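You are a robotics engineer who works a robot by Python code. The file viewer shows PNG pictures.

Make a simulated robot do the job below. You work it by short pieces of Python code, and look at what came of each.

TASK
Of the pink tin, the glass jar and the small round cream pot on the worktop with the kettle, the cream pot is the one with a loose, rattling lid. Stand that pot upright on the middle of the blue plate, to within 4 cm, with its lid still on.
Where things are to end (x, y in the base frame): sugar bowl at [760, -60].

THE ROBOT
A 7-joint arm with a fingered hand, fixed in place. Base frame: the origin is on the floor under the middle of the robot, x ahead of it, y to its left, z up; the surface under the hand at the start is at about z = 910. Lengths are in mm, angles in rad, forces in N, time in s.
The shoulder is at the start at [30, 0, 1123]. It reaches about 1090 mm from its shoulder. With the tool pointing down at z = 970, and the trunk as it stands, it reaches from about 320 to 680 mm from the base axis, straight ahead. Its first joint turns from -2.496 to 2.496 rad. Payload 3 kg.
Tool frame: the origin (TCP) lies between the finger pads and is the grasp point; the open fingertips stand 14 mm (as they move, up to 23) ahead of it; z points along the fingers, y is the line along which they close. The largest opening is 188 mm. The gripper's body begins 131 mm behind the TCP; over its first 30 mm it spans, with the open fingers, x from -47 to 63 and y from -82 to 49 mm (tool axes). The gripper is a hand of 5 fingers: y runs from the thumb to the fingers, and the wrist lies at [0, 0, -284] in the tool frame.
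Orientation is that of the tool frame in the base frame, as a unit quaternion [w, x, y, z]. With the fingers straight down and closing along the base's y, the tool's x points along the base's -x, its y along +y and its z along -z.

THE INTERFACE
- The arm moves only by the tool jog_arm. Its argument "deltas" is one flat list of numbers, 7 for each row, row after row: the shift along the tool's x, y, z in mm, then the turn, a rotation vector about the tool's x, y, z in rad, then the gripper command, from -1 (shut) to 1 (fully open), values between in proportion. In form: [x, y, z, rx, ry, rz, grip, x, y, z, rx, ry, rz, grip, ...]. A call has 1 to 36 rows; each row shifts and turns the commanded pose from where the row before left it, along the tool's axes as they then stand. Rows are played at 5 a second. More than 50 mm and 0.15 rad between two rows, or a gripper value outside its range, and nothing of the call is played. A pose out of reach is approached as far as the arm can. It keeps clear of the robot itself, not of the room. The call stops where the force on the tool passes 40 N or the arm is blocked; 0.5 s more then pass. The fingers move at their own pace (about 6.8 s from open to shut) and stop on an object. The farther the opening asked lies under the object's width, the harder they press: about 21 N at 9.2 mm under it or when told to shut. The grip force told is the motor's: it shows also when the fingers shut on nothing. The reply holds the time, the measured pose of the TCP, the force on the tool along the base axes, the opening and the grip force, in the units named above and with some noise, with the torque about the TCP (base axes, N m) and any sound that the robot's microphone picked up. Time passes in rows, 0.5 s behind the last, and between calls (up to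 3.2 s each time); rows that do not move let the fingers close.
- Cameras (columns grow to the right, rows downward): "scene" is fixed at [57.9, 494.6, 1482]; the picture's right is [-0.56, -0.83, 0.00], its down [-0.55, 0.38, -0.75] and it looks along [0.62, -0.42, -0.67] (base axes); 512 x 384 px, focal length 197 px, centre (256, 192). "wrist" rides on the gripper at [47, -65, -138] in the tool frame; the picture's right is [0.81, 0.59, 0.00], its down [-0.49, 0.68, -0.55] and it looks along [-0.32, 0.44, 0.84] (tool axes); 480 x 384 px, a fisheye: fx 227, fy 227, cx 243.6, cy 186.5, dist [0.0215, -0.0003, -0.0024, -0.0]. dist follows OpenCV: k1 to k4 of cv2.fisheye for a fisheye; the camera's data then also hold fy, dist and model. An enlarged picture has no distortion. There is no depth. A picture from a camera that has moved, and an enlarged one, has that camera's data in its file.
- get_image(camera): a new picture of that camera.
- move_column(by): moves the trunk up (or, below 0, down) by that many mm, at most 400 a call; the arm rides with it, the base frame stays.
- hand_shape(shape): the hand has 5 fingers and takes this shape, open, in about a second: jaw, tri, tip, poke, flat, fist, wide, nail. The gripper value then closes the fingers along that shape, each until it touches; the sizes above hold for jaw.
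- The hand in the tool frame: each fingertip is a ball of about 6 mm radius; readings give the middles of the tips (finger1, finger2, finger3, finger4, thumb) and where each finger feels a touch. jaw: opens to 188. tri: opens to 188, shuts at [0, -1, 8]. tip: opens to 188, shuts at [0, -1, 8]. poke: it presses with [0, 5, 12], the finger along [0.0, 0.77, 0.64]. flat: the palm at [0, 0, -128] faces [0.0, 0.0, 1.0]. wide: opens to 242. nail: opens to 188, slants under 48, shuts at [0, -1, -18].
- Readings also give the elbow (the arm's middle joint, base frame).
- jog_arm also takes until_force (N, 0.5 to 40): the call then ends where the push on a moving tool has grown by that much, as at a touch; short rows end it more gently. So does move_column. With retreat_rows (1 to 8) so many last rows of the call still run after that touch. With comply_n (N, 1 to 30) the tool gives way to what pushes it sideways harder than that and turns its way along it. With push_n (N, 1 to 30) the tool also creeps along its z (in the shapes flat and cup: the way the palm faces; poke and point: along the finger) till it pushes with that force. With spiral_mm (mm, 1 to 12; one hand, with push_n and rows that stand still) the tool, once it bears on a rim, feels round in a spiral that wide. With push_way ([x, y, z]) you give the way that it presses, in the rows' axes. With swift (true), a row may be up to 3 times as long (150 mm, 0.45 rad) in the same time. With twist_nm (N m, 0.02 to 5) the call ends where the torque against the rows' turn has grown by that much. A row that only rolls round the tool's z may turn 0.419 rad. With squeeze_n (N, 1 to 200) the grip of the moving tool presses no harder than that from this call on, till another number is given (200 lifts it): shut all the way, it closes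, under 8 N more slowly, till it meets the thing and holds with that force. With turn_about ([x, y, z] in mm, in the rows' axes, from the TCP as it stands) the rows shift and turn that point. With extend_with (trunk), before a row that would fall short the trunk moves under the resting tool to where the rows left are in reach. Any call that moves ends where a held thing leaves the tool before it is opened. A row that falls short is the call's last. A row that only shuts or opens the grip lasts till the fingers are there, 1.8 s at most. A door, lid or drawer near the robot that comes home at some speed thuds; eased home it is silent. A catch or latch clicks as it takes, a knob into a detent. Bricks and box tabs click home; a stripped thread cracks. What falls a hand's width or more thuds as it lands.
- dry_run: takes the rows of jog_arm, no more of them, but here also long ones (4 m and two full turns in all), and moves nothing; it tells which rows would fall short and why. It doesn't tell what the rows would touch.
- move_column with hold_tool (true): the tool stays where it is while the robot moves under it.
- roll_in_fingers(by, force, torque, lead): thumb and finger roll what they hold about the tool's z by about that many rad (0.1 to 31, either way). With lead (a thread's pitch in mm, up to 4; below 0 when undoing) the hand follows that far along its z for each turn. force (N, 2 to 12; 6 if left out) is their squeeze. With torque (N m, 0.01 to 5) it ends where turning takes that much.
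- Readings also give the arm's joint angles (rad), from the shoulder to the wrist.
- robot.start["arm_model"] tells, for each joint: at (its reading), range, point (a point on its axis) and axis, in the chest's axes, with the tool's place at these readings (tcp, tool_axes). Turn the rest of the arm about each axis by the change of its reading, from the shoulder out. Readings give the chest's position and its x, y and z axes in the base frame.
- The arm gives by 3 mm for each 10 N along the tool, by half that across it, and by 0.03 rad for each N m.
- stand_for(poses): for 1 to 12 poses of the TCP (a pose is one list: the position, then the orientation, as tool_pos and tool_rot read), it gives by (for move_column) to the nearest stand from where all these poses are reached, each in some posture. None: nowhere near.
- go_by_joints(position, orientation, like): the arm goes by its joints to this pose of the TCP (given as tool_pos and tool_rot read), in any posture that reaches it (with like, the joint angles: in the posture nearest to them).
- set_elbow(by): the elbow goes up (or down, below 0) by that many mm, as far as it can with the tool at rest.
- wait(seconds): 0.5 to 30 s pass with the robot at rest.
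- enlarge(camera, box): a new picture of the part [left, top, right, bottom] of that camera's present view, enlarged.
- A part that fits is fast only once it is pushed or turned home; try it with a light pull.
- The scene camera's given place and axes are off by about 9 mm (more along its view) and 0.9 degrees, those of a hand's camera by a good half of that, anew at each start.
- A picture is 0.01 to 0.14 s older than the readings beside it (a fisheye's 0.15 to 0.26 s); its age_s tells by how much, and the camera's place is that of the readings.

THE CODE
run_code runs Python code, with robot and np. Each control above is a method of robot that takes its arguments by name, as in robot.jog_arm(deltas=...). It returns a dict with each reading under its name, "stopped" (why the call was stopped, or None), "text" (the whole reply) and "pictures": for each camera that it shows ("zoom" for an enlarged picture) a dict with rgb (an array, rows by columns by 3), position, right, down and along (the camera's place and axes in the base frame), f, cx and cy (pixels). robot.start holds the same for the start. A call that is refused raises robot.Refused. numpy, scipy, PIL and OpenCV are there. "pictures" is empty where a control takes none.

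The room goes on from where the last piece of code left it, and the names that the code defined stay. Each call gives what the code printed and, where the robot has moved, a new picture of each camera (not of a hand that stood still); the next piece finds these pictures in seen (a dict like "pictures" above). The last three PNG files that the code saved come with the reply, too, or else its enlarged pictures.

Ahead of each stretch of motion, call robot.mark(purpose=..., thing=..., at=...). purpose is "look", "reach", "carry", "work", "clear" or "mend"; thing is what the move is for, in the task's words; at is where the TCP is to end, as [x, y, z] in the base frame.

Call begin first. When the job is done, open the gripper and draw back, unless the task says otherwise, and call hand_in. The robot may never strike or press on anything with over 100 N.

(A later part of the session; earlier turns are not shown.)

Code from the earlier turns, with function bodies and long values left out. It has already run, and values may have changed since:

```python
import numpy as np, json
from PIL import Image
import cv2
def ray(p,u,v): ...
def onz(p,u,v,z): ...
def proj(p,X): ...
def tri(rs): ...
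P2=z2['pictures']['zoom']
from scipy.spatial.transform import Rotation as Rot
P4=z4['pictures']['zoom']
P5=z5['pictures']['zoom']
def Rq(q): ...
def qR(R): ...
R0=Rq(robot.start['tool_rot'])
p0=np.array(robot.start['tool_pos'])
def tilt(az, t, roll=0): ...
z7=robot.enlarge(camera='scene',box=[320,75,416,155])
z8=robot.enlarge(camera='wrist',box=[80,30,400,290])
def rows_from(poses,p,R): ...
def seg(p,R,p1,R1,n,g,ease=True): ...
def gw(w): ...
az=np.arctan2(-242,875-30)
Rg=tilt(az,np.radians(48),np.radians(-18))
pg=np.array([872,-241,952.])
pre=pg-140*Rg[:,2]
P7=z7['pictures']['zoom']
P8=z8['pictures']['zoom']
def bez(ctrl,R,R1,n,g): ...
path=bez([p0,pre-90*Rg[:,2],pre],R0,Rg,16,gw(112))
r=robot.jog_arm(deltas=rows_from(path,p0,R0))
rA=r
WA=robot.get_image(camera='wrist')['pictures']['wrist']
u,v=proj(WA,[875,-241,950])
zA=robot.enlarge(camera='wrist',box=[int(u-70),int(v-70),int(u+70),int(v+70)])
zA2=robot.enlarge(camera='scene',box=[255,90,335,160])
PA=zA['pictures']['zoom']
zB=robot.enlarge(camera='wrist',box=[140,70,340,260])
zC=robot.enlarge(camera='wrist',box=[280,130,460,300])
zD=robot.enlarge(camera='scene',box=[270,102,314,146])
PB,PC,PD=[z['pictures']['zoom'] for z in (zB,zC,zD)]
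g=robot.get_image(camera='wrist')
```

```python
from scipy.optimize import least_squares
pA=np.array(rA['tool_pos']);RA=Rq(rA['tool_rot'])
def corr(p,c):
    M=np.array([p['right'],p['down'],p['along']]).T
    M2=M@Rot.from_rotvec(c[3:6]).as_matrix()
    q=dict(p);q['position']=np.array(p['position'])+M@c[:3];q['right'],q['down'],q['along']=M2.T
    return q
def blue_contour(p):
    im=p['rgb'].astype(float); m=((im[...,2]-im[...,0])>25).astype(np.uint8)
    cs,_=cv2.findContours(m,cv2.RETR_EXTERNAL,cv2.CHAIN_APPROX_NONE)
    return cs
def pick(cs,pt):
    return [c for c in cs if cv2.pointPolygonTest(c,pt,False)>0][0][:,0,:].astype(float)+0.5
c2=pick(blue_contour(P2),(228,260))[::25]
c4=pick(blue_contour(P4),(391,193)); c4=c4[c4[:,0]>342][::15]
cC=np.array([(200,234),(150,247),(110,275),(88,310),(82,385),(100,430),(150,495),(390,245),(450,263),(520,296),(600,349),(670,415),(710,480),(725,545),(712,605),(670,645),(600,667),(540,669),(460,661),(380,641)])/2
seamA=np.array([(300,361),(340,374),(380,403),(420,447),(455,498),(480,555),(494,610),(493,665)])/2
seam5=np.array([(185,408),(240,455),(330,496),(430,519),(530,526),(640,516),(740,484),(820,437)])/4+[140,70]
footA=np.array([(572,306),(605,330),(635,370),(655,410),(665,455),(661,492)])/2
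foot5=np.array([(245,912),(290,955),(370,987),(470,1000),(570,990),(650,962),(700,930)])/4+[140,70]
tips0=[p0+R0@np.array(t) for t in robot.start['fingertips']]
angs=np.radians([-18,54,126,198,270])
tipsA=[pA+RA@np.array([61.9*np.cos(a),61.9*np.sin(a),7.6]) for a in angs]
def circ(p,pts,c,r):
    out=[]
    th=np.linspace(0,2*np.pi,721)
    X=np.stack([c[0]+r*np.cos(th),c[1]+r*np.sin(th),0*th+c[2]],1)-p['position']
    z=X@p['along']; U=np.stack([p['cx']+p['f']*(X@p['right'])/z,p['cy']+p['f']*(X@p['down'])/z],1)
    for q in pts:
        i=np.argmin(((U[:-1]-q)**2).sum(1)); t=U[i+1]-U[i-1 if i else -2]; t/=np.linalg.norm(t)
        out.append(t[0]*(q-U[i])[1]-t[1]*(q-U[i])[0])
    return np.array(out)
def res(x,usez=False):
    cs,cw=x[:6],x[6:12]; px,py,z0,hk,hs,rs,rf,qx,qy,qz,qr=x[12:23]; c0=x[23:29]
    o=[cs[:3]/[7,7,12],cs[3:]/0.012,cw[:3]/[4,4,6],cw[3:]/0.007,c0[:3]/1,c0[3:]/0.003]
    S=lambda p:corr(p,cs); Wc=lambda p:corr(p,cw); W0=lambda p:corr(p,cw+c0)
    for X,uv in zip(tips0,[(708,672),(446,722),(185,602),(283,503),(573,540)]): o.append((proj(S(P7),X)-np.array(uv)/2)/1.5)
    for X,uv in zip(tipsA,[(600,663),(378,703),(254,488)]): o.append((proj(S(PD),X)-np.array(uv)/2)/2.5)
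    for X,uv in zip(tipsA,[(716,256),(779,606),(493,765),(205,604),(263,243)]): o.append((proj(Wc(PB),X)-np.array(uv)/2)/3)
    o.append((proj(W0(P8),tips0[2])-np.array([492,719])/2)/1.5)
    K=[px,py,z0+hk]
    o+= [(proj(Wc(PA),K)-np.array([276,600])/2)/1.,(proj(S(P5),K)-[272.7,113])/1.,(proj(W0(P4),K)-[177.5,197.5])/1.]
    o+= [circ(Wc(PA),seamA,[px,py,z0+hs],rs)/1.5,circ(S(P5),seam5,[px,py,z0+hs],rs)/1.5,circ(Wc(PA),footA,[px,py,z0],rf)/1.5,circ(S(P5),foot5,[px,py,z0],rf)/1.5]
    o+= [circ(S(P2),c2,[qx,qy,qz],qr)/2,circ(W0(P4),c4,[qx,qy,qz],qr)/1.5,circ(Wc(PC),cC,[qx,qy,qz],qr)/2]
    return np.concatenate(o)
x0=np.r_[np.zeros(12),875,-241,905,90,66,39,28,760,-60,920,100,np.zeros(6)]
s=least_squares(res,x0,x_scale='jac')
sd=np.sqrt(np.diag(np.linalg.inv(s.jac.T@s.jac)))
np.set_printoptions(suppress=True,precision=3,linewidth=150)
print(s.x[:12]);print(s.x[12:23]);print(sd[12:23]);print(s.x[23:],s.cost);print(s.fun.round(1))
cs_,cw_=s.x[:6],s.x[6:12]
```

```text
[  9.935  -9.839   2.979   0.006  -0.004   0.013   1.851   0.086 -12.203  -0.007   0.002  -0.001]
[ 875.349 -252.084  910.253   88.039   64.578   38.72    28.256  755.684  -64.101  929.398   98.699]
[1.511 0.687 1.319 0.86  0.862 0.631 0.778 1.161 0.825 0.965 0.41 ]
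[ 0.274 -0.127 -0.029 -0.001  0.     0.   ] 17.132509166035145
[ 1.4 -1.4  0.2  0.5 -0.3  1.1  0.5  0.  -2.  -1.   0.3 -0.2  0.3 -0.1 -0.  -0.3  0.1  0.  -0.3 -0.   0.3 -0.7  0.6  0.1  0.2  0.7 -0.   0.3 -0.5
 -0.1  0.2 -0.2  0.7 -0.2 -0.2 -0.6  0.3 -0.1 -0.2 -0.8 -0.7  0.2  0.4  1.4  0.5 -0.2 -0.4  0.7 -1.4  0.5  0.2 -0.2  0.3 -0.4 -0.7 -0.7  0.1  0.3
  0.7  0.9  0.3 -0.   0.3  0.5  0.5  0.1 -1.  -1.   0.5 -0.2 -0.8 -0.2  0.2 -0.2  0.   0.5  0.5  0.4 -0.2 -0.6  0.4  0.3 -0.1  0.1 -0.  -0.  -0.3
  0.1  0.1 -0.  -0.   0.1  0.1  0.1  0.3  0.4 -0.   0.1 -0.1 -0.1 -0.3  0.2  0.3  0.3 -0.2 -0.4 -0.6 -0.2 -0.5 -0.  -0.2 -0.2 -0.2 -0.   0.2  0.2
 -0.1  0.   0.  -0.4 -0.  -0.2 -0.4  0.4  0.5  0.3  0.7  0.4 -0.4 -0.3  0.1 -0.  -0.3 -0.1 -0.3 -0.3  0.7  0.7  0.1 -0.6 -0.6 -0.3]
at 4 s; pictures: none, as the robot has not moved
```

```python
pot=np.array(s.x[12:15]); plate=np.array(s.x[19:22])
S=lambda p:corr(p,cs_); Wc=lambda p:corr(p,cw_)
silA=np.array([(312,352),(335,320),(365,293),(400,275),(440,267),(480,271),(520,285),(560,303),(495,688),(530,681),(570,665),(605,636),(635,590),(650,540)])/2
sil5=np.array([(183,425),(165,462),(140,520),(120,580),(116,640),(128,705),(165,775),(205,835),(240,890),(847,455),(862,500),(876,560),(882,620),(876,690),(845,760),(790,830),(735,885)])/4+[140,70]
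for name,p,sil in (('wrist r',Wc(PA),silA[:8]),('wrist l',Wc(PA),silA[8:]),('scene l',S(P5),sil5[:9]),('scene r',S(P5),sil5[9:])):
    print(name,[ (h,round(min(np.linalg.norm(onz(p,*q,pot[2]+h)[:2]-pot[:2]) for q in sil),1).item()) for h in range(4,66,4)])
# finger joints: intersect side-screw rays with plane offset from the finger's radial plane
def joint(p,uv,ang,off,pt,Rt):
    o,d=ray(p,uv[0]/2,uv[1]/2);o=Rt.T@(o-pt);d=Rt.T@d
    e=np.array([np.cos(ang),np.sin(ang),0]);n=np.array([-np.sin(ang),np.cos(ang),0])
    off=off*np.sign(o@n)
    X=o+d*(off-o@n)/(d@n);return np.array([X@e,X[2]]).round(1)
for off in (8,9):
  print('f1 scene',[joint(S(PD),uv,angs[0],off,pA,RA) for uv in [(752,633),(675,679)]])
  print('f4 scene',[joint(S(PD),uv,angs[3],off,pA,RA) for uv in [(479,146),(417,224)]])
  print('f1 wrist',[joint(Wc(PC),uv,angs[0],off,pA,RA) for uv in [(256,92),(124,22)]])
  print('open f1',[joint(S(P7),uv,angs[0],off,p0,R0) for uv in [(741,456),(732,586)]])
# plate floor edge
fl=np.array([(395,347),(440,372),(480,410),(503,450),(510,480),(430,535),(390,536)])/2
f=least_squares(lambda x:circ(Wc(PC),fl,[plate[0],plate[1],x[0]],x[1]),[915,50]);print(f.x,f.fun)
```

```text
wrist r [(4, 30.7), (8, 33.4), (12, 36.2), (16, 38.5), (20, 41.1), (24, 43.1), (28, 44.3), (32, 44.5), (36, 44.1), (40, 43.4), (44, 42.2), (48, 40.1), (52, 38.8), (56, 38.4), (60, 39.0), (64, 40.6)]
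wrist l [(4, 32.1), (8, 33.7), (12, 35.8), (16, 38.3), (20, 40.9), (24, 42.7), (28, 43.6), (32, 44.6), (36, 44.1), (40, 43.4), (44, 42.3), (48, 40.8), (52, 39.4), (56, 39.0), (60, 39.6), (64, 41.1)]
scene l [(4, 29.8), (8, 32.5), (12, 34.7), (16, 37.6), (20, 39.8), (24, 42.1), (28, 43.7), (32, 43.8), (36, 43.5), (40, 42.6), (44, 41.5), (48, 39.8), (52, 38.3), (56, 37.1), (60, 37.8), (64, 40.2)]
scene r [(4, 31.2), (8, 33.1), (12, 36.6), (16, 38.9), (20, 42.1), (24, 43.5), (28, 45.0), (32, 45.7), (36, 44.9), (40, 44.3), (44, 43.5), (48, 41.8), (52, 40.2), (56, 39.0), (60, 39.6), (64, 41.9)]
f1 scene [array([ 78.6, -76.3]), array([ 77.4, -30.4])]
f4 scene [array([ 78. , -75.8]), array([ 76.1, -29.5])]
f1 wrist [array([ 78.2, -75.9]), array([ 77.1, -31.4])]
open f1 [array([ 80.4, -74.4]), array([ 95.5, -29.4])]
f1 scene [array([ 78.3, -77.9]), array([ 77.2, -32.1])]
f4 scene [array([ 77.3, -77.7]), array([ 75.4, -31.5])]
f1 wrist [array([ 78. , -77.7]), array([ 77. , -34.1])]
open f1 [array([ 80.5, -74.7]), array([ 95.5, -29.8])]
[913.189  52.089] [-1.129 -0.304 -0.369 -0.013  1.872 -1.121 -0.258]
at 4 s; pictures: none, as the robot has not moved
```

```python
prof=np.array([(0,0),(28,0),(30.5,4),(33,8),(35.8,12),(38.3,16),(41,20),(42.8,24),(44.1,28),(44.5,32),(44.1,36),(43.4,40),(42.2,44),(40.4,48),(38.8,52),(37.3,56),(38.5,60),(38.7,64.6),(39.5,65.5),(39,67.5),(30,71),(20,74),(8,76),(5,78),(5,82),(9,84),(10,88),(8,93),(0,94.5)],np.float32)
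def sdf(X,c): 
    return -cv2.pointPolygonTest(prof,(float(np.hypot(*(X[:2]-c[:2]))),float(X[2]-c[2])),True)
def finger(Rr,a,p,R):
    pip=np.array([np.interp(Rr,[30,48,62,100],[70,75,78,80.4]),np.interp(Rr,[30,48,62,100],[-69,-73.5,-76,-74.5])])
    dip=np.array([np.interp(Rr,[30,48,62,100],[55,68,77,95.5]),np.interp(Rr,[30,48,62,100],[-25,-28.5,-31,-31])])
    tip=np.array([Rr,7.6]); out=[]
    for A,B,r0,r1 in((tip,dip,6,7),(dip,pip,7.5,8.5)):
        for u in np.linspace(0,1,12):
            q=A+(B-A)*u; out.append((p+R@np.array([q[0]*np.cos(a),q[0]*np.sin(a),q[1]]),r0+(r1-r0)*u))
    return out
def gap(Rr,a,p,R,c):
    f=finger(Rr,a,p,R); d=[sdf(X,c)-r for X,r in f]; i=int(np.argmin(d)); return d[i],i,f[i][0]-c
def plate_gap(Rr,a,p,R,c):
    return min(X[2]-r-c[2]-np.interp(np.hypot(*(X[:2]-c[:2])),[0,52,75,99,105],[0,0,10,16,0]) for X,r in finger(Rr,a,p,R))
O=np.zeros(3)
for t in (46,48):
  R=tilt(0,np.radians(t),np.radians(-18))
  for h in (47,50):
    for dx in (-15,-10,-5):
        p=np.array([dx,0,h]); o=[]
        for a in (angs[1],angs[2],angs[3]):
            for Rr in np.arange(65,30,-.25):
                d,i,X=gap(Rr,a,p,R,O)
                if d<=0:break
            o.append((float(Rr),i,X.round(0).tolist()))
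        print(t,h,dx,o,round(plate_gap(o[0][0],angs[1],p,R,O),1))
az=np.arctan2(pot[1],pot[0]-30); fw=np.array([np.cos(az),np.sin(az),0])
for t in (43,44,45,46,47):
    R=tilt(az,np.radians(t),np.radians(-18)); p=pot-9*fw+[0,0,49]
    print(t,robot.dry_run(deltas=rows_from(seg(pA,RA,p,R,8,0.1),pA,RA))['text'][:200])
```

```text
46 47 -15 [(46.0, 0, [-35.0, 27.0, 15.0]), (47.25, 0, [1.0, 45.0, 52.0]), (51.0, 0, [26.0, 0.0, 78.0])] 8.4
46 47 -10 [(49.25, 0, [-32.0, 29.0, 13.0]), (47.0, 0, [6.0, 45.0, 52.0]), (49.25, 0, [30.0, 0.0, 77.0])] 7.1
46 47 -5 [(52.25, 0, [-29.0, 31.0, 11.0]), (46.25, 0, [10.0, 44.0, 52.0]), (47.5, 0, [33.0, 0.0, 76.0])] 5.3
46 50 -15 [(47.75, 0, [-36.0, 28.0, 17.0]), (46.25, 0, [0.0, 44.0, 55.0]), (47.75, 0, [24.0, 0.0, 79.0])] 10.6
46 50 -10 [(51.0, 0, [-33.0, 30.0, 15.0]), (46.0, 0, [5.0, 44.0, 55.0]), (46.0, 0, [27.0, 0.0, 78.0])] 9.0
46 50 -5 [(54.0, 0, [-30.0, 32.0, 13.0]), (45.0, 0, [10.0, 43.0, 55.0]), (44.5, 0, [31.0, 0.0, 77.0])] 7.3
48 47 -15 [(46.5, 0, [-35.0, 27.0, 14.0]), (47.25, 0, [0.0, 45.0, 53.0]), (49.75, 0, [24.0, 0.0, 79.0])] 6.3
48 47 -10 [(49.75, 0, [-31.0, 29.0, 12.0]), (46.75, 0, [5.0, 44.0, 53.0]), (48.25, 0, [28.0, 0.0, 78.0])] 6.0
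48 47 -5 [(52.75, 0, [-28.0, 31.0, 10.0]), (46.0, 0, [10.0, 44.0, 52.0]), (46.75, 0, [32.0, 0.0, 77.0])] 4.2
48 50 -15 [(48.25, 0, [-35.0, 28.0, 16.0]), (46.0, 0, [0.0, 44.0, 55.0]), (46.75, 0, [22.0, 0.0, 80.0])] 8.5
48 50 -10 [(51.25, 0, [-32.0, 30.0, 14.0]), (45.75, 0, [5.0, 44.0, 55.0]), (45.0, 0, [26.0, 0.0, 78.0])] 8.1
48 50 -5 [(54.25, 0, [-29.0, 32.0, 12.0]), (45.0, 0, [10.0, 43.0, 55.0]), (43.5, 0, [30.0, 0.0, 77.0])] 6.3
43 would fall short: row 8 (row 8: the arm can't take that pose from this posture; short by 4.0 mm and 0.0 rad; the last pose is in reach with the trunk moved by -50.0 mm; with extend_with the robot look
44 every row is in reach
fingertips at the last pose, as now bent (base frame): [[828.0, -275.0, 921.0], [849.0, -206.0, 921.0], [902.0, -199.0, 969.0], [915.0, -264.0, 999.0], [869.0, -312.0, 968.0]]
45 every row is in reach
fingertips at the last pose, as now bent (base frame): [[828.0, -276.0, 920.0], [850.0, -206.0, 921.0], [902.0, -199.0, 969.0], [914.0, -264.0, 1000.0], [869.0, -312.0, 969.0]]
46 every row is in reach
fingertips at the last pose, as now bent (base frame): [[829.0, -276.0, 920.0], [850.0, -206.0, 920.0], [902.0, -199.0, 970.0], [914.0, -263.0, 1001.0], [869.0, -312.0, 969.0]]
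47 every row is in reach
fingertips at the last pose, as now bent (base frame): [[830.0, -276.0, 919.0], [851.0, -207.0, 920.0], [902.0, -199.0, 970.0], [913.0, -263.0, 1002.0], [869.0, -312.0, 969.0]]
at 4 s; pictures: scene, wrist
```

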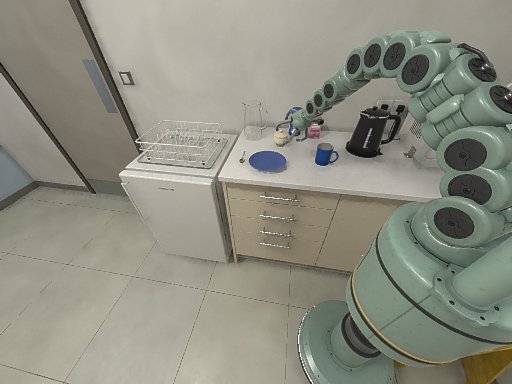

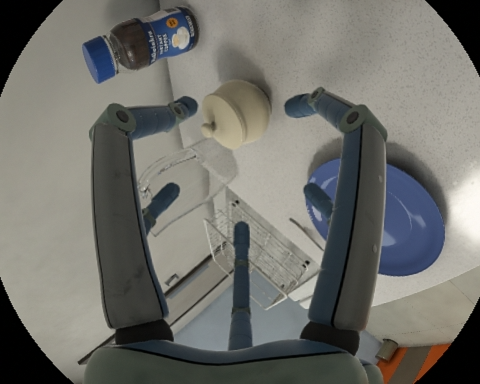

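```python
Rg=tilt(az,np.radians(46),np.radians(-18)); pg=pot-13*fw+[0,0,49.5]
for b in (80,60,50,40,30,25,20,10,0):
    p=pg-b*Rg[:,2]
    print(b,[round(gap(62,a,p,Rg,pot)[0],1).item() for a in angs],[round(gap(57,a,p,Rg,pot)[0],1).item() for a in angs])
p1=pg-25*Rg[:,2]+[0,0,1]
path=bez([pA,p1-55*Rg[:,2],p1],RA,Rg,9,gw(112))
mg=min(gap(62,a,p,R,pot)[0] for p,R,_ in path for a in angs);print(mg)
assert mg>4
robot.mark(purpose='reach',thing='cream pot',at=[float(x) for x in pg])
rB=robot.jog_arm(deltas=rows_from(path,pA,RA));print(rB['text'],p1)
def shots(wbox=[130,60,360,290],sbox=[262,118,306,151]):
    zs=[robot.enlarge(camera='wrist',box=wbox),robot.enlarge(camera='scene',box=sbox)]
    ps=[z['pictures']['zoom'] for z in zs]
    for i,p in enumerate(ps):
        Image.fromarray(p['rgb']).resize((p['rgb'].shape[1]*2,p['rgb'].shape[0]*2),Image.LANCZOS).save(f'z{i}.png')
    return ps
def overlay(p,c,name,Rp=np.eye(3)):
    im=cv2.resize(p['rgb'],None,fx=2,fy=2,interpolation=cv2.INTER_CUBIC)
    for r,h in ((28.3,0),(44.5,32),(38.7,64.6),(10,88)):
        for a in np.linspace(0,2*np.pi,60):
            u=2*proj(p,c+Rp@np.array([r*np.cos(a),r*np.sin(a),h])); cv2.circle(im,(int(u[0]),int(u[1])),1,(255,0,0),-1)
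    Image.fromarray(im).save(name)
PE,PF=shots()
overlay(Wc(PE),pot,'z0.png')
```

```text
80 [60.9, 60.9, 54.7, 47.3, 54.7] [57.2, 57.2, 52.0, 44.9, 52.0]
60 [44.5, 44.5, 38.6, 30.8, 38.6] [41.6, 41.6, 35.5, 27.9, 35.5]
50 [36.9, 36.9, 31.1, 23.1, 31.1] [33.6, 33.6, 27.7, 19.8, 27.7]
40 [29.7, 29.7, 24.4, 17.0, 24.4] [26.1, 26.1, 20.6, 12.8, 20.6]
30 [23.3, 23.3, 18.8, 11.7, 18.8] [19.2, 19.2, 14.5, 7.3, 14.5]
25 [20.5, 20.5, 16.6, 10.3, 16.6] [16.3, 16.3, 12.1, 5.4, 12.1]
20 [18.1, 18.1, 15.0, 10.3, 15.0] [13.6, 13.6, 10.4, 5.4, 10.4]
10 [14.7, 14.7, 13.5, 13.5, 13.5] [9.9, 9.9, 8.9, 9.2, 8.9]
0 [13.0, 13.0, 14.8, 12.7, 14.8] [8.0, 8.0, 10.2, 8.2, 10.2]
11.102419784589344
time: 5.8
tool_pos: [847.4, -243.8, 978.6]
tool_rot: [0.374, -0.011, 0.92, -0.116]
force: [0.2, -0.8, -0.2]
ft_torque: [0.0, 0.0, 0.0]
width: 111.2
finger_force: 0.1
shape: jaw
fingertips: [[58.4, -18.5, 7.5], [36.1, 50.0, 7.1], [-36.1, 50.9, 6.5], [-59.2, -19.2, 7.8], [0.0, -62.4, 8.4]]
joint angles: [0.168, 0.492, 0.087, 0.119, 0.07, 0.127, -1.993]
elbow: [452.4, -118.1, 1283.3]
joints allow a turn about the tool's z of: [5.061, -1.396]
trunk travel left (down, up): [-231.0, 259.0]
chest position: [-0.6, 0.2, 1208.0]
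chest axes: [[1.0, 0.0, 0.0001], [0.0, 1.0, 0.0], [-0.0001, 0.0, 1.0]] [ 845.657 -243.23   978.119]
at 6 s; pictures: scene, wrist, z1.png, z0.png
```

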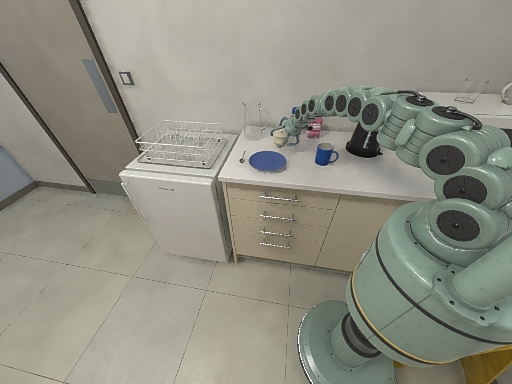

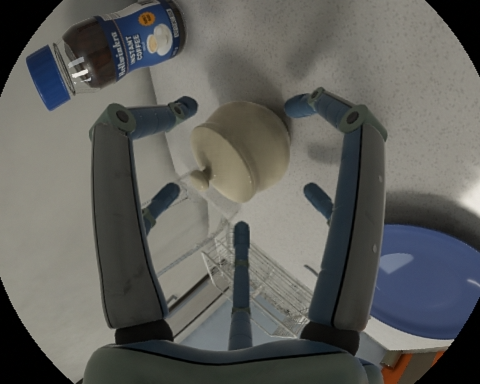

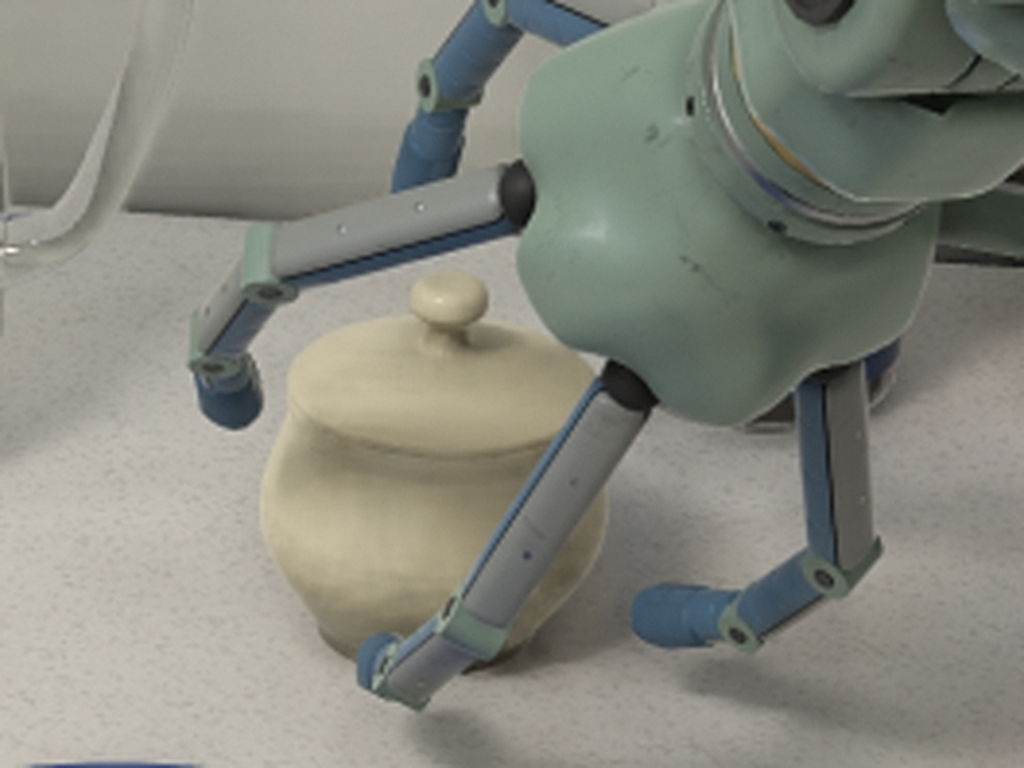

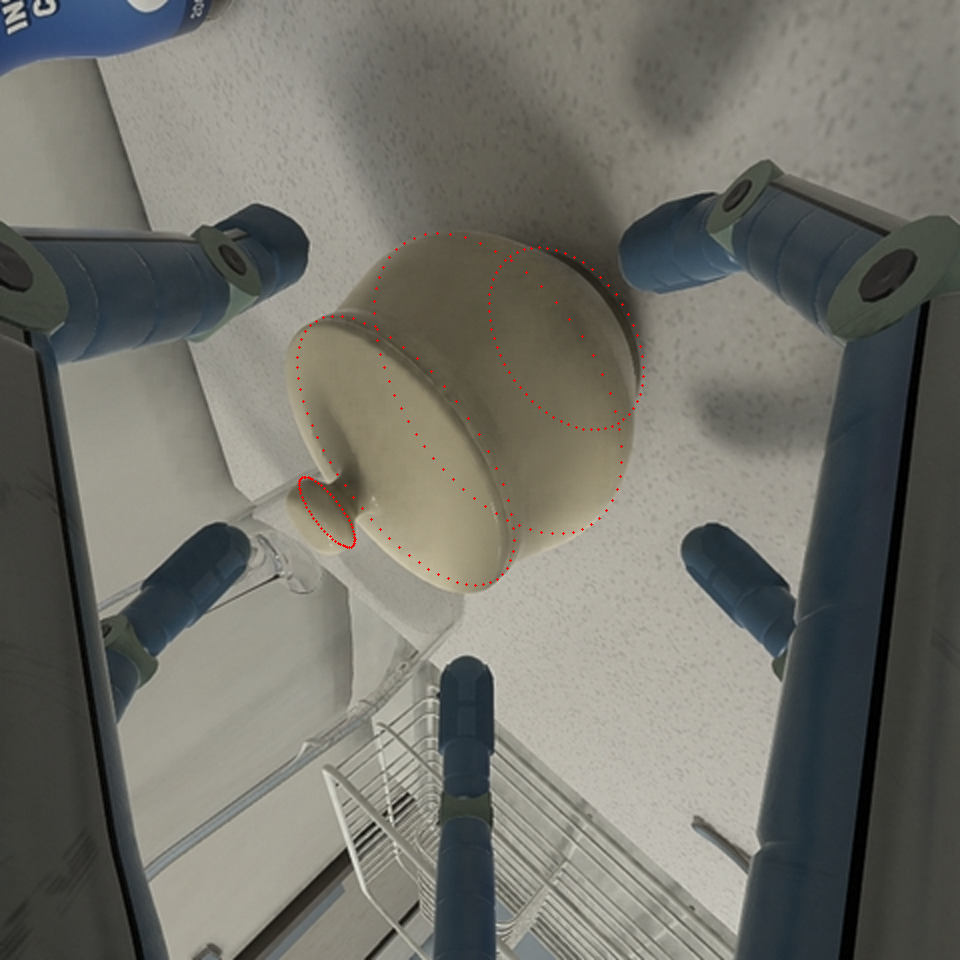

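```python
pB=np.array(rB['tool_pos']);RB=Rq(rB['tool_rot'])
pg2=pg+[0,0,0.5]
path=seg(pB,RB,pg2,RB,5,gw(102),ease=False)
rC=robot.jog_arm(deltas=rows_from(path,pB,RB),until_force=5);print(rC['text'],pg2)
if rC['stopped'] is None and np.linalg.norm(np.array(rC['tool_pos'])-pg2)<2.5:
    rD=robot.jog_arm(deltas=sum([[0,0,0,0,0,0,gw(w)] for w in (96,90,85,80,76,72,69,69)],[]),squeeze_n=16);print(rD['text'])
PE,PF=shots()
overlay(Wc(PE),pot,'z0.png')
```

```text
time: 7.4
tool_pos: [862.7, -247.3, 961.1]
tool_rot: [0.374, -0.011, 0.92, -0.116]
force: [-0.6, 0.0, 0.6]
ft_torque: [0.04, -0.01, 0.02]
width: 101.4
finger_force: 0.0
shape: jaw
fingertips: [[54.1, -18.5, 6.8], [33.3, 45.6, 6.9], [-32.7, 45.3, 7.0], [-54.0, -18.3, 6.8], [-0.4, -57.4, 7.6]]
joint angles: [0.175, 0.546, 0.079, 0.045, 0.08, 0.171, -1.974]
elbow: [460.9, -119.9, 1246.3]
joints allow a turn about the tool's z of: [5.061, -1.222]
trunk travel left (down, up): [-231.0, 259.0]
chest position: [-0.5, 0.2, 1208.0]
chest axes: [[1.0, 0.0, 0.0], [0.0, 1.0, 0.0], [0.0, 0.0, 1.0]] [ 862.891 -248.369  960.253]
time: 9.3
tool_pos: [862.6, -247.4, 960.8]
tool_rot: [0.376, -0.01, 0.919, -0.116]
force: [-0.4, 0.2, -1.1]
mean force: [-0.45, 0.13, 0.1]
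ft_torque: [0.01, 0.01, -0.03]
width: 77.6
finger_force: 16.0
shape: jaw
fingertips: [[43.2, -14.5, 6.5], [25.3, 35.0, 8.0], [-24.9, 33.7, 7.0], [-41.4, -13.1, 6.7], [0.0, -45.2, 7.2]]
touch: [[40.5, -14.2, 8.2], [23.1, 31.8, 7.5], [-24.2, 31.4, 8.3], [-38.8, -12.1, 7.9], [-0.3, -42.1, 7.6]]
joint angles: [0.176, 0.546, 0.079, 0.047, 0.08, 0.169, -1.974]
elbow: [460.9, -119.9, 1246.3]
joints allow a turn about the tool's z of: [5.061, -1.222]
trunk travel left (down, up): [-231.0, 259.0]
chest position: [-0.5, 0.2, 1208.0]
chest axes: [[1.0, 0.0, 0.0], [0.0, 1.0, 0.0], [0.0, 0.0, 1.0]]
at 9 s; pictures: scene, wrist, z1.png, z0.png
```

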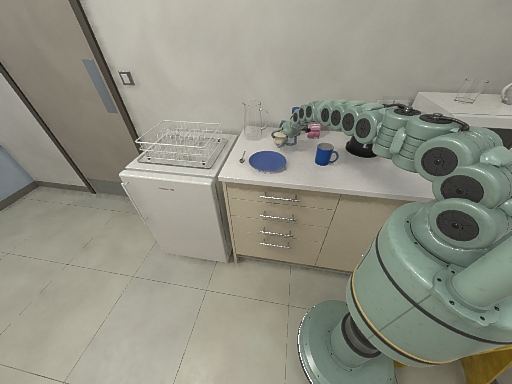

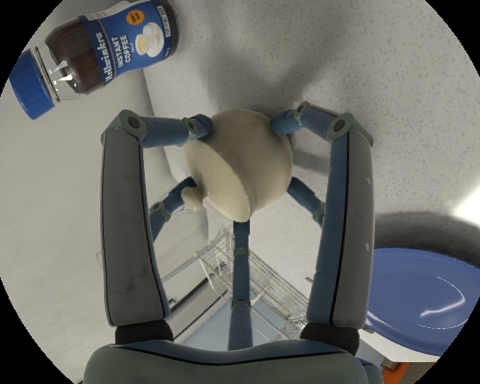

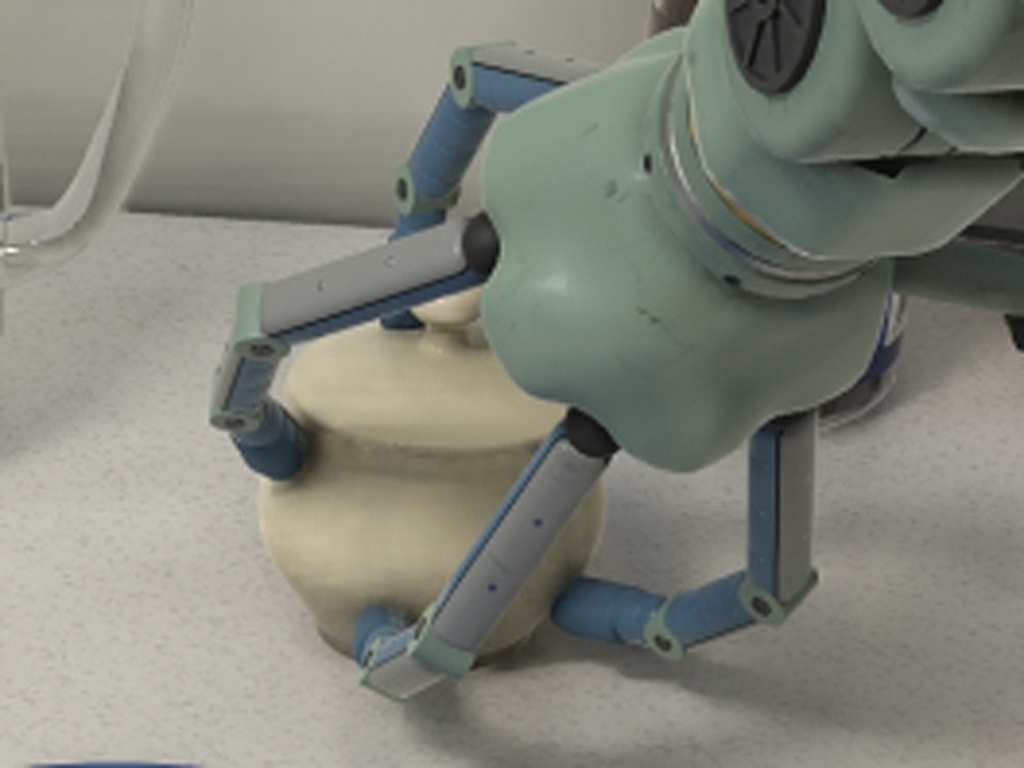

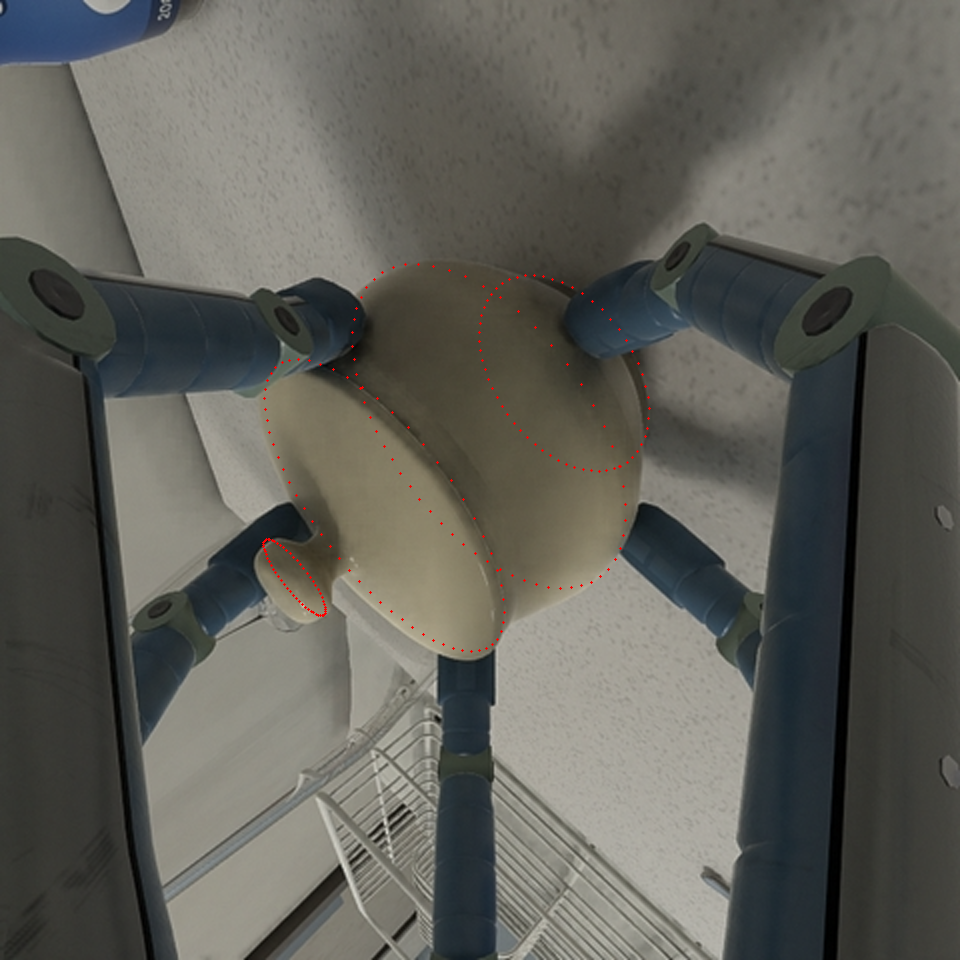

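```python
pD=(np.array(rD['tool_pos'])+np.array(rC['tool_pos']))/2;RD=Rq(rD['tool_rot'])
pot_t=RD.T@(pot-pD)
goal=np.array([758,-62,914.])
az2=np.arctan2(goal[1],goal[0]-30)
Rp=Rot.from_euler('z',az2-az).as_matrix()@RD
pp=goal-Rp@pot_t; print(pp)
robot.mark(purpose='carry',thing='cream pot',at=[float(x) for x in pp])
pl=pD+[-3,4,36]
path=bez([pD,pD+[0,0,20],pl],RD,RD,6,gw(69))
rE=robot.jog_arm(deltas=rows_from(path,pD,RD));print(rE['text'])
pE=np.array(rE['tool_pos']);RE=Rq(rE['tool_rot'])
PE,PF=shots()
overlay(Wc(PE),pE+RE@pot_t,'z0.png')
```

```text
[744.604 -59.948 964.697]
time: 11.0
tool_pos: [859.4, -244.8, 997.1]
tool_rot: [0.375, -0.01, 0.92, -0.116]
force: [0.6, -0.3, -3.0]
ft_torque: [0.07, 0.05, 0.0]
width: 77.6
finger_force: 15.8
shape: jaw
fingertips: [[43.2, -14.5, 6.5], [25.3, 35.0, 8.0], [-24.9, 33.7, 7.0], [-41.4, -13.1, 6.7], [0.0, -45.2, 7.2]]
touch: [[40.4, -14.1, 8.5], [23.1, 33.4, 6.8], [-23.6, 30.9, 7.8], [-37.5, -12.3, 8.4], [0.3, -41.9, 7.1]]
joint angles: [0.113, 0.511, 0.12, 0.07, 0.082, 0.175, -2.004]
elbow: [455.3, -112.7, 1278.5]
joints allow a turn about the tool's z of: [5.061, -1.222]
trunk travel left (down, up): [-231.0, 259.0]
chest position: [-0.3, 0.0, 1208.0]
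chest axes: [[1.0, 0.0, -0.0002], [0.0, 1.0, 0.0002], [0.0002, -0.0002, 1.0]]
at 11 s; pictures: scene, wrist, z1.png, z0.png
```

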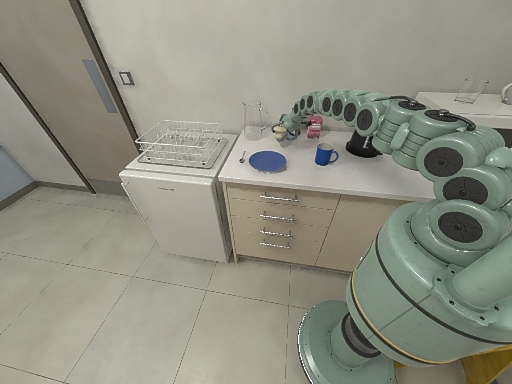

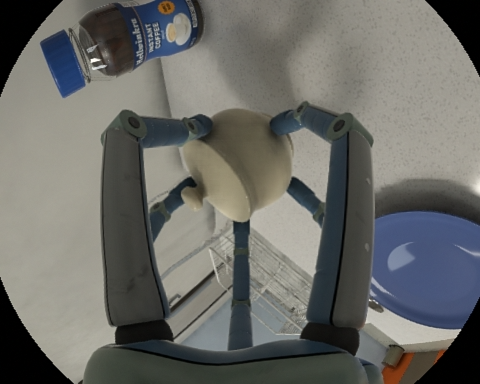

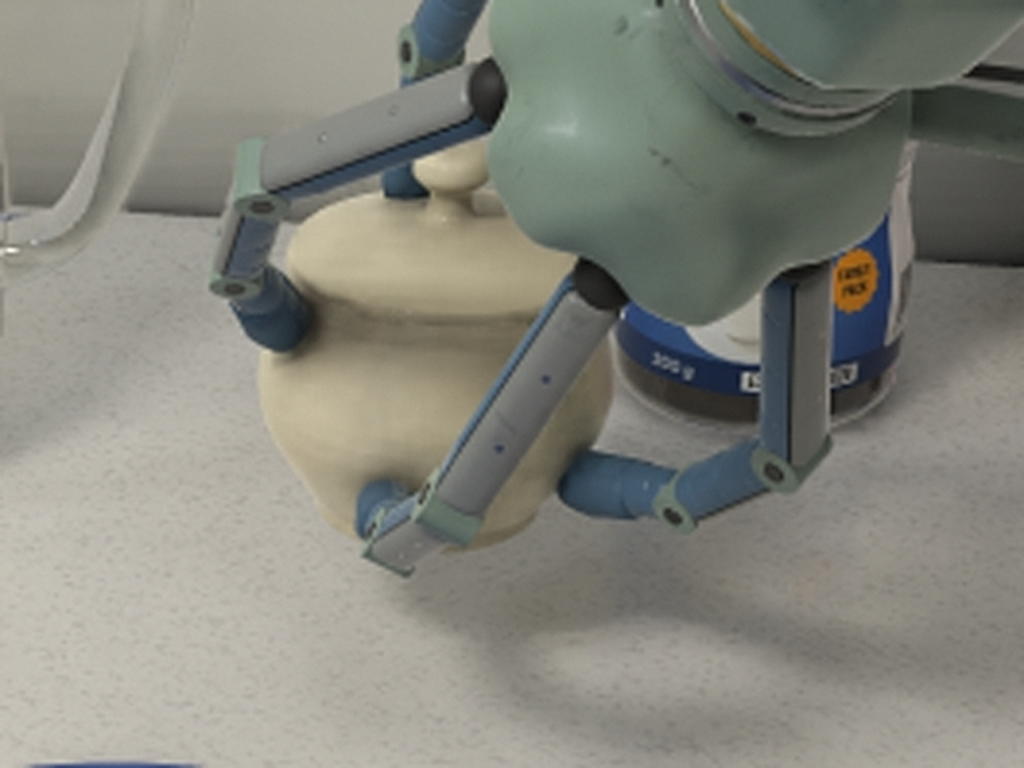

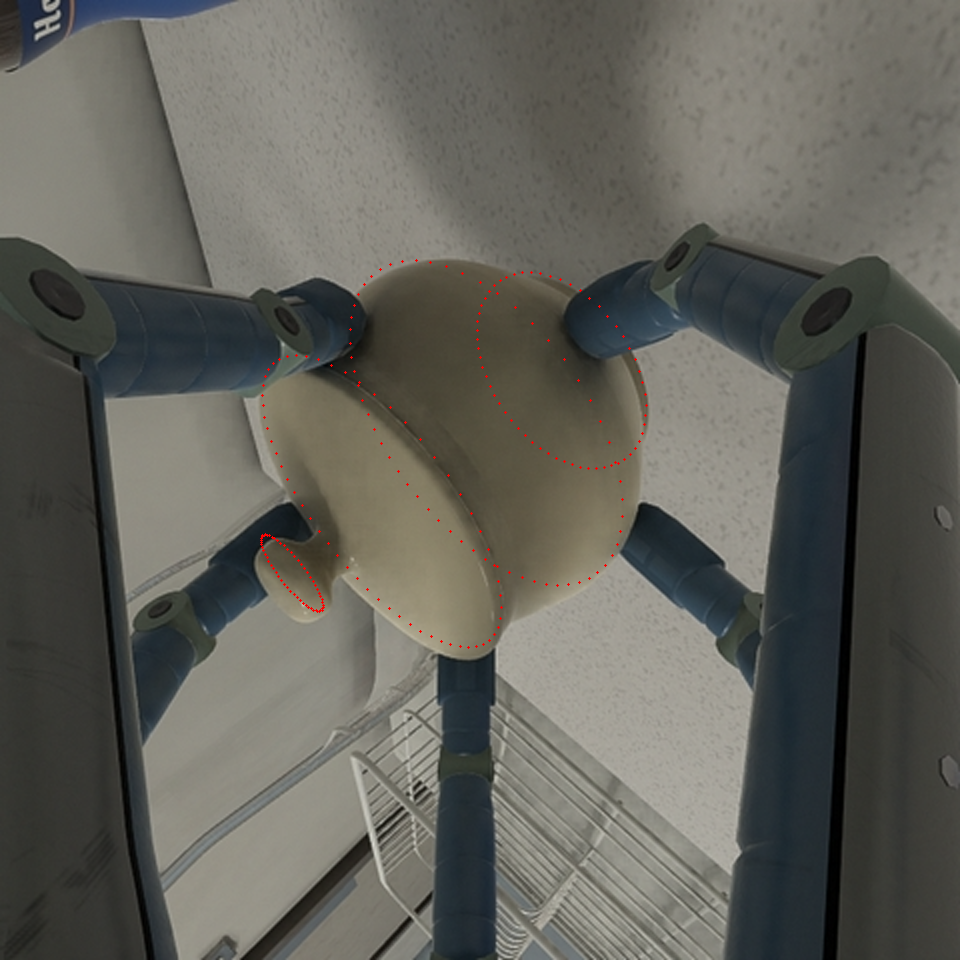

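```python
ph=pp+[0,0,16]
path=bez([pE,pE+[-30,50,25],ph+[8,-14,55],ph],RE,Rp,15,gw(69))
print([(p+R@pot_t).round().tolist() for p,R,_ in path])
d=robot.dry_run(deltas=rows_from(path+[(pp-[0,0,5],Rp,gw(69))],pE,RE));print(d['text'])
assert 'every row is in reach' in d['text']
rF=robot.jog_arm(deltas=rows_from(path,pE,RE));print(rF['text'])
pF=np.array(rF['tool_pos']);RF=Rq(rF['tool_rot']);print(pF+RF@pot_t, RF@RD.T@[0,0,1])
PE,PF=shots([90,20,420,350],[244,135,304,180])
```

```text
[[871.0, -248.0, 947.0], [868.0, -243.0, 950.0], [862.0, -233.0, 953.0], [854.0, -219.0, 958.0], [843.0, -201.0, 962.0], [829.0, -179.0, 966.0], [814.0, -155.0, 968.0], [799.0, -130.0, 968.0], [786.0, -108.0, 965.0], [775.0, -90.0, 959.0], [767.0, -77.0, 952.0], [762.0, -69.0, 944.0], [759.0, -65.0, 937.0], [758.0, -63.0, 932.0], [758.0, -62.0, 930.0]]
every row is in reach
fingertips at the last pose, as now bent (base frame): [[723.0, -84.0, 928.0], [729.0, -32.0, 930.0], [763.0, -21.0, 964.0], [780.0, -62.0, 986.0], [756.0, -103.0, 965.0]]
time: 14.7
tool_pos: [744.9, -59.8, 979.0]
tool_rot: [0.386, -0.103, 0.914, -0.079]
force: [-0.2, 0.3, -3.0]
ft_torque: [0.0, 0.03, 0.03]
width: 77.6
finger_force: 15.9
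shape: jaw
fingertips: [[43.2, -14.5, 6.5], [25.3, 35.0, 8.0], [-24.9, 33.7, 7.0], [-41.4, -13.1, 6.7], [0.0, -45.2, 7.2]]
touch: [[39.6, -14.0, 7.7], [23.1, 31.0, 6.7], [-23.9, 31.1, 8.1], [-37.9, -11.7, 8.7], [-1.0, -42.3, 6.9]]
joint angles: [0.387, 0.326, -0.339, 0.38, -0.187, -0.08, -1.248]
elbow: [399.5, 0.4, 1363.2]
joints allow a turn about the tool's z of: [6.283, -2.793]
trunk travel left (down, up): [-231.0, 259.0]
chest position: [-1.0, -1.0, 1209.2]
chest axes: [[1.0, 0.0, -0.0002], [0.0, 1.0, 0.0], [0.0002, 0.0, 1.0]]
[758.295 -62.044 928.311] [-0.     0.003  1.   ]
at 15 s; pictures: scene, wrist, z0.png, z1.png
```

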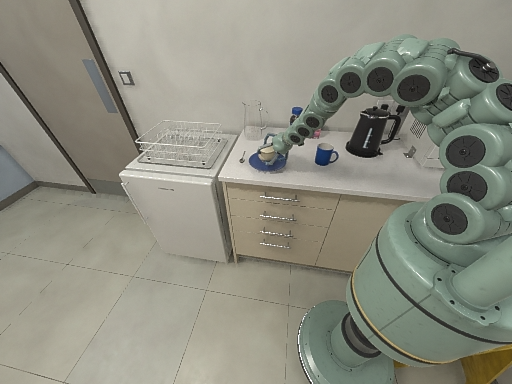

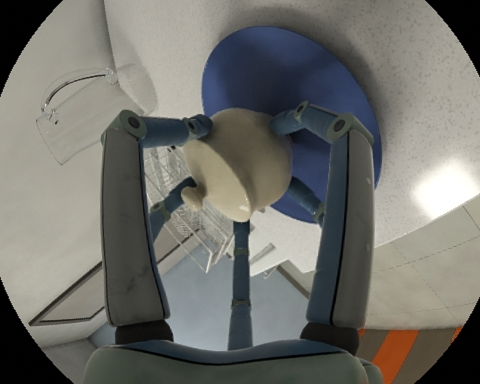

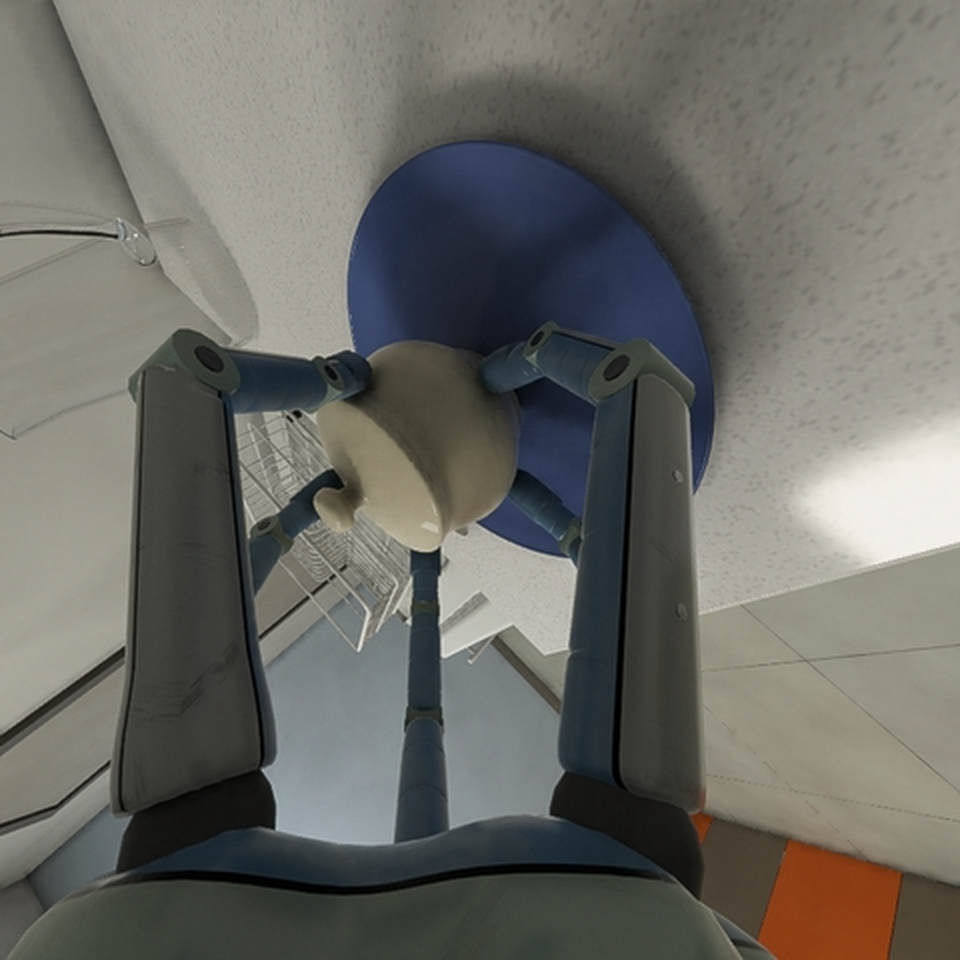

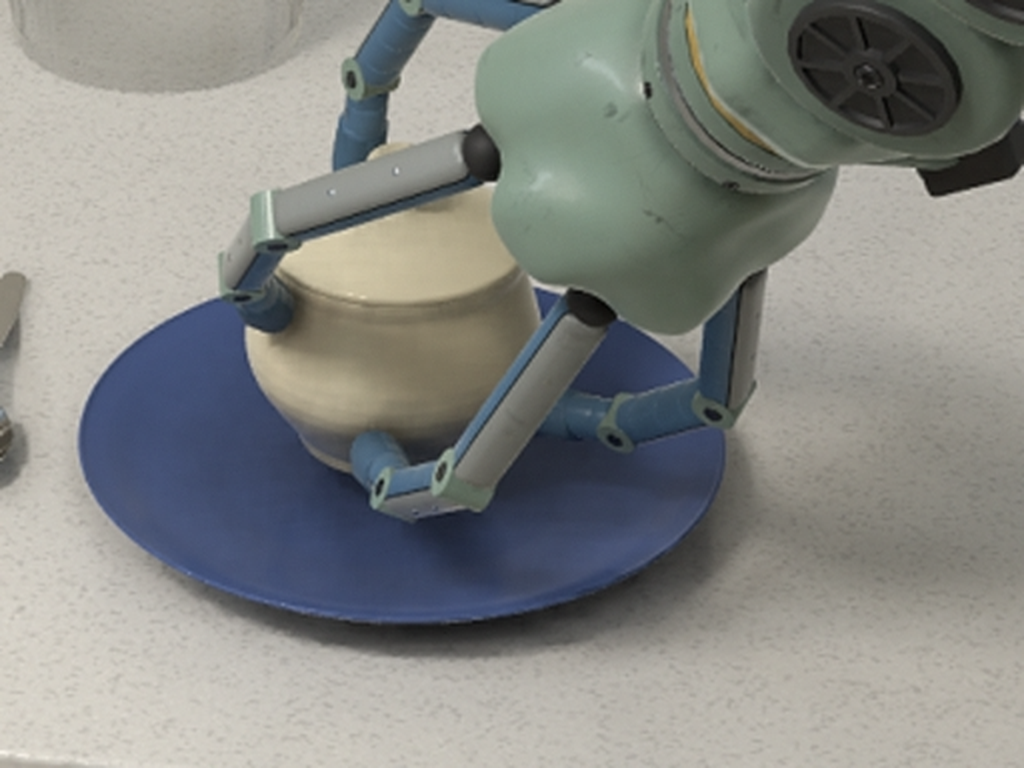

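```python
dz=np.cumsum([3,2.5,2,1.5]+[1]*11)
path=[(pF-[0,0,d],RF,gw(69)) for d in dz]
rG=robot.jog_arm(deltas=rows_from(path,pF,RF),until_force=2.5);print(rG['text'])
pG=np.array(rG['tool_pos']);RG=Rq(rG['tool_rot']);print(pG+RG@pot_t)
PE,PF=shots([130,60,360,290],[244,135,304,180])
```

```text
time: 17.5
tool_pos: [745.2, -59.6, 966.7]
tool_rot: [0.387, -0.102, 0.913, -0.08]
force: [-0.3, 0.2, -2.7]
ft_torque: [0.03, 0.0, -0.02]
width: 77.6
finger_force: 16.3
shape: jaw
fingertips: [[43.2, -14.5, 6.5], [25.3, 35.0, 8.0], [-24.9, 33.7, 7.0], [-41.4, -13.1, 6.7], [0.0, -45.2, 7.2]]
touch: [[39.2, -15.1, 7.9], [23.2, 32.2, 6.9], [-23.4, 31.1, 8.0], [-37.8, -12.2, 7.8], [-0.4, -42.1, 6.6]]
joint angles: [0.436, 0.337, -0.382, 0.372, -0.12, -0.082, -1.267]
elbow: [395.3, -0.3, 1346.6]
joints allow a turn about the tool's z of: [6.283, -2.443]
trunk travel left (down, up): [-233.0, 257.0]
chest position: [-1.1, -1.0, 1209.2]
chest axes: [[1.0, 0.0, -0.0001], [0.0, 1.0, 0.0], [0.0001, 0.0, 1.0]]
stopped in row 12: the force on the tool changed by as much as was asked; the commanded pose now lies on the row's line, as far along as the tool got
[758.74  -61.925 916.053]
at 17 s; pictures: scene, wrist, z0.png, z1.png
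```

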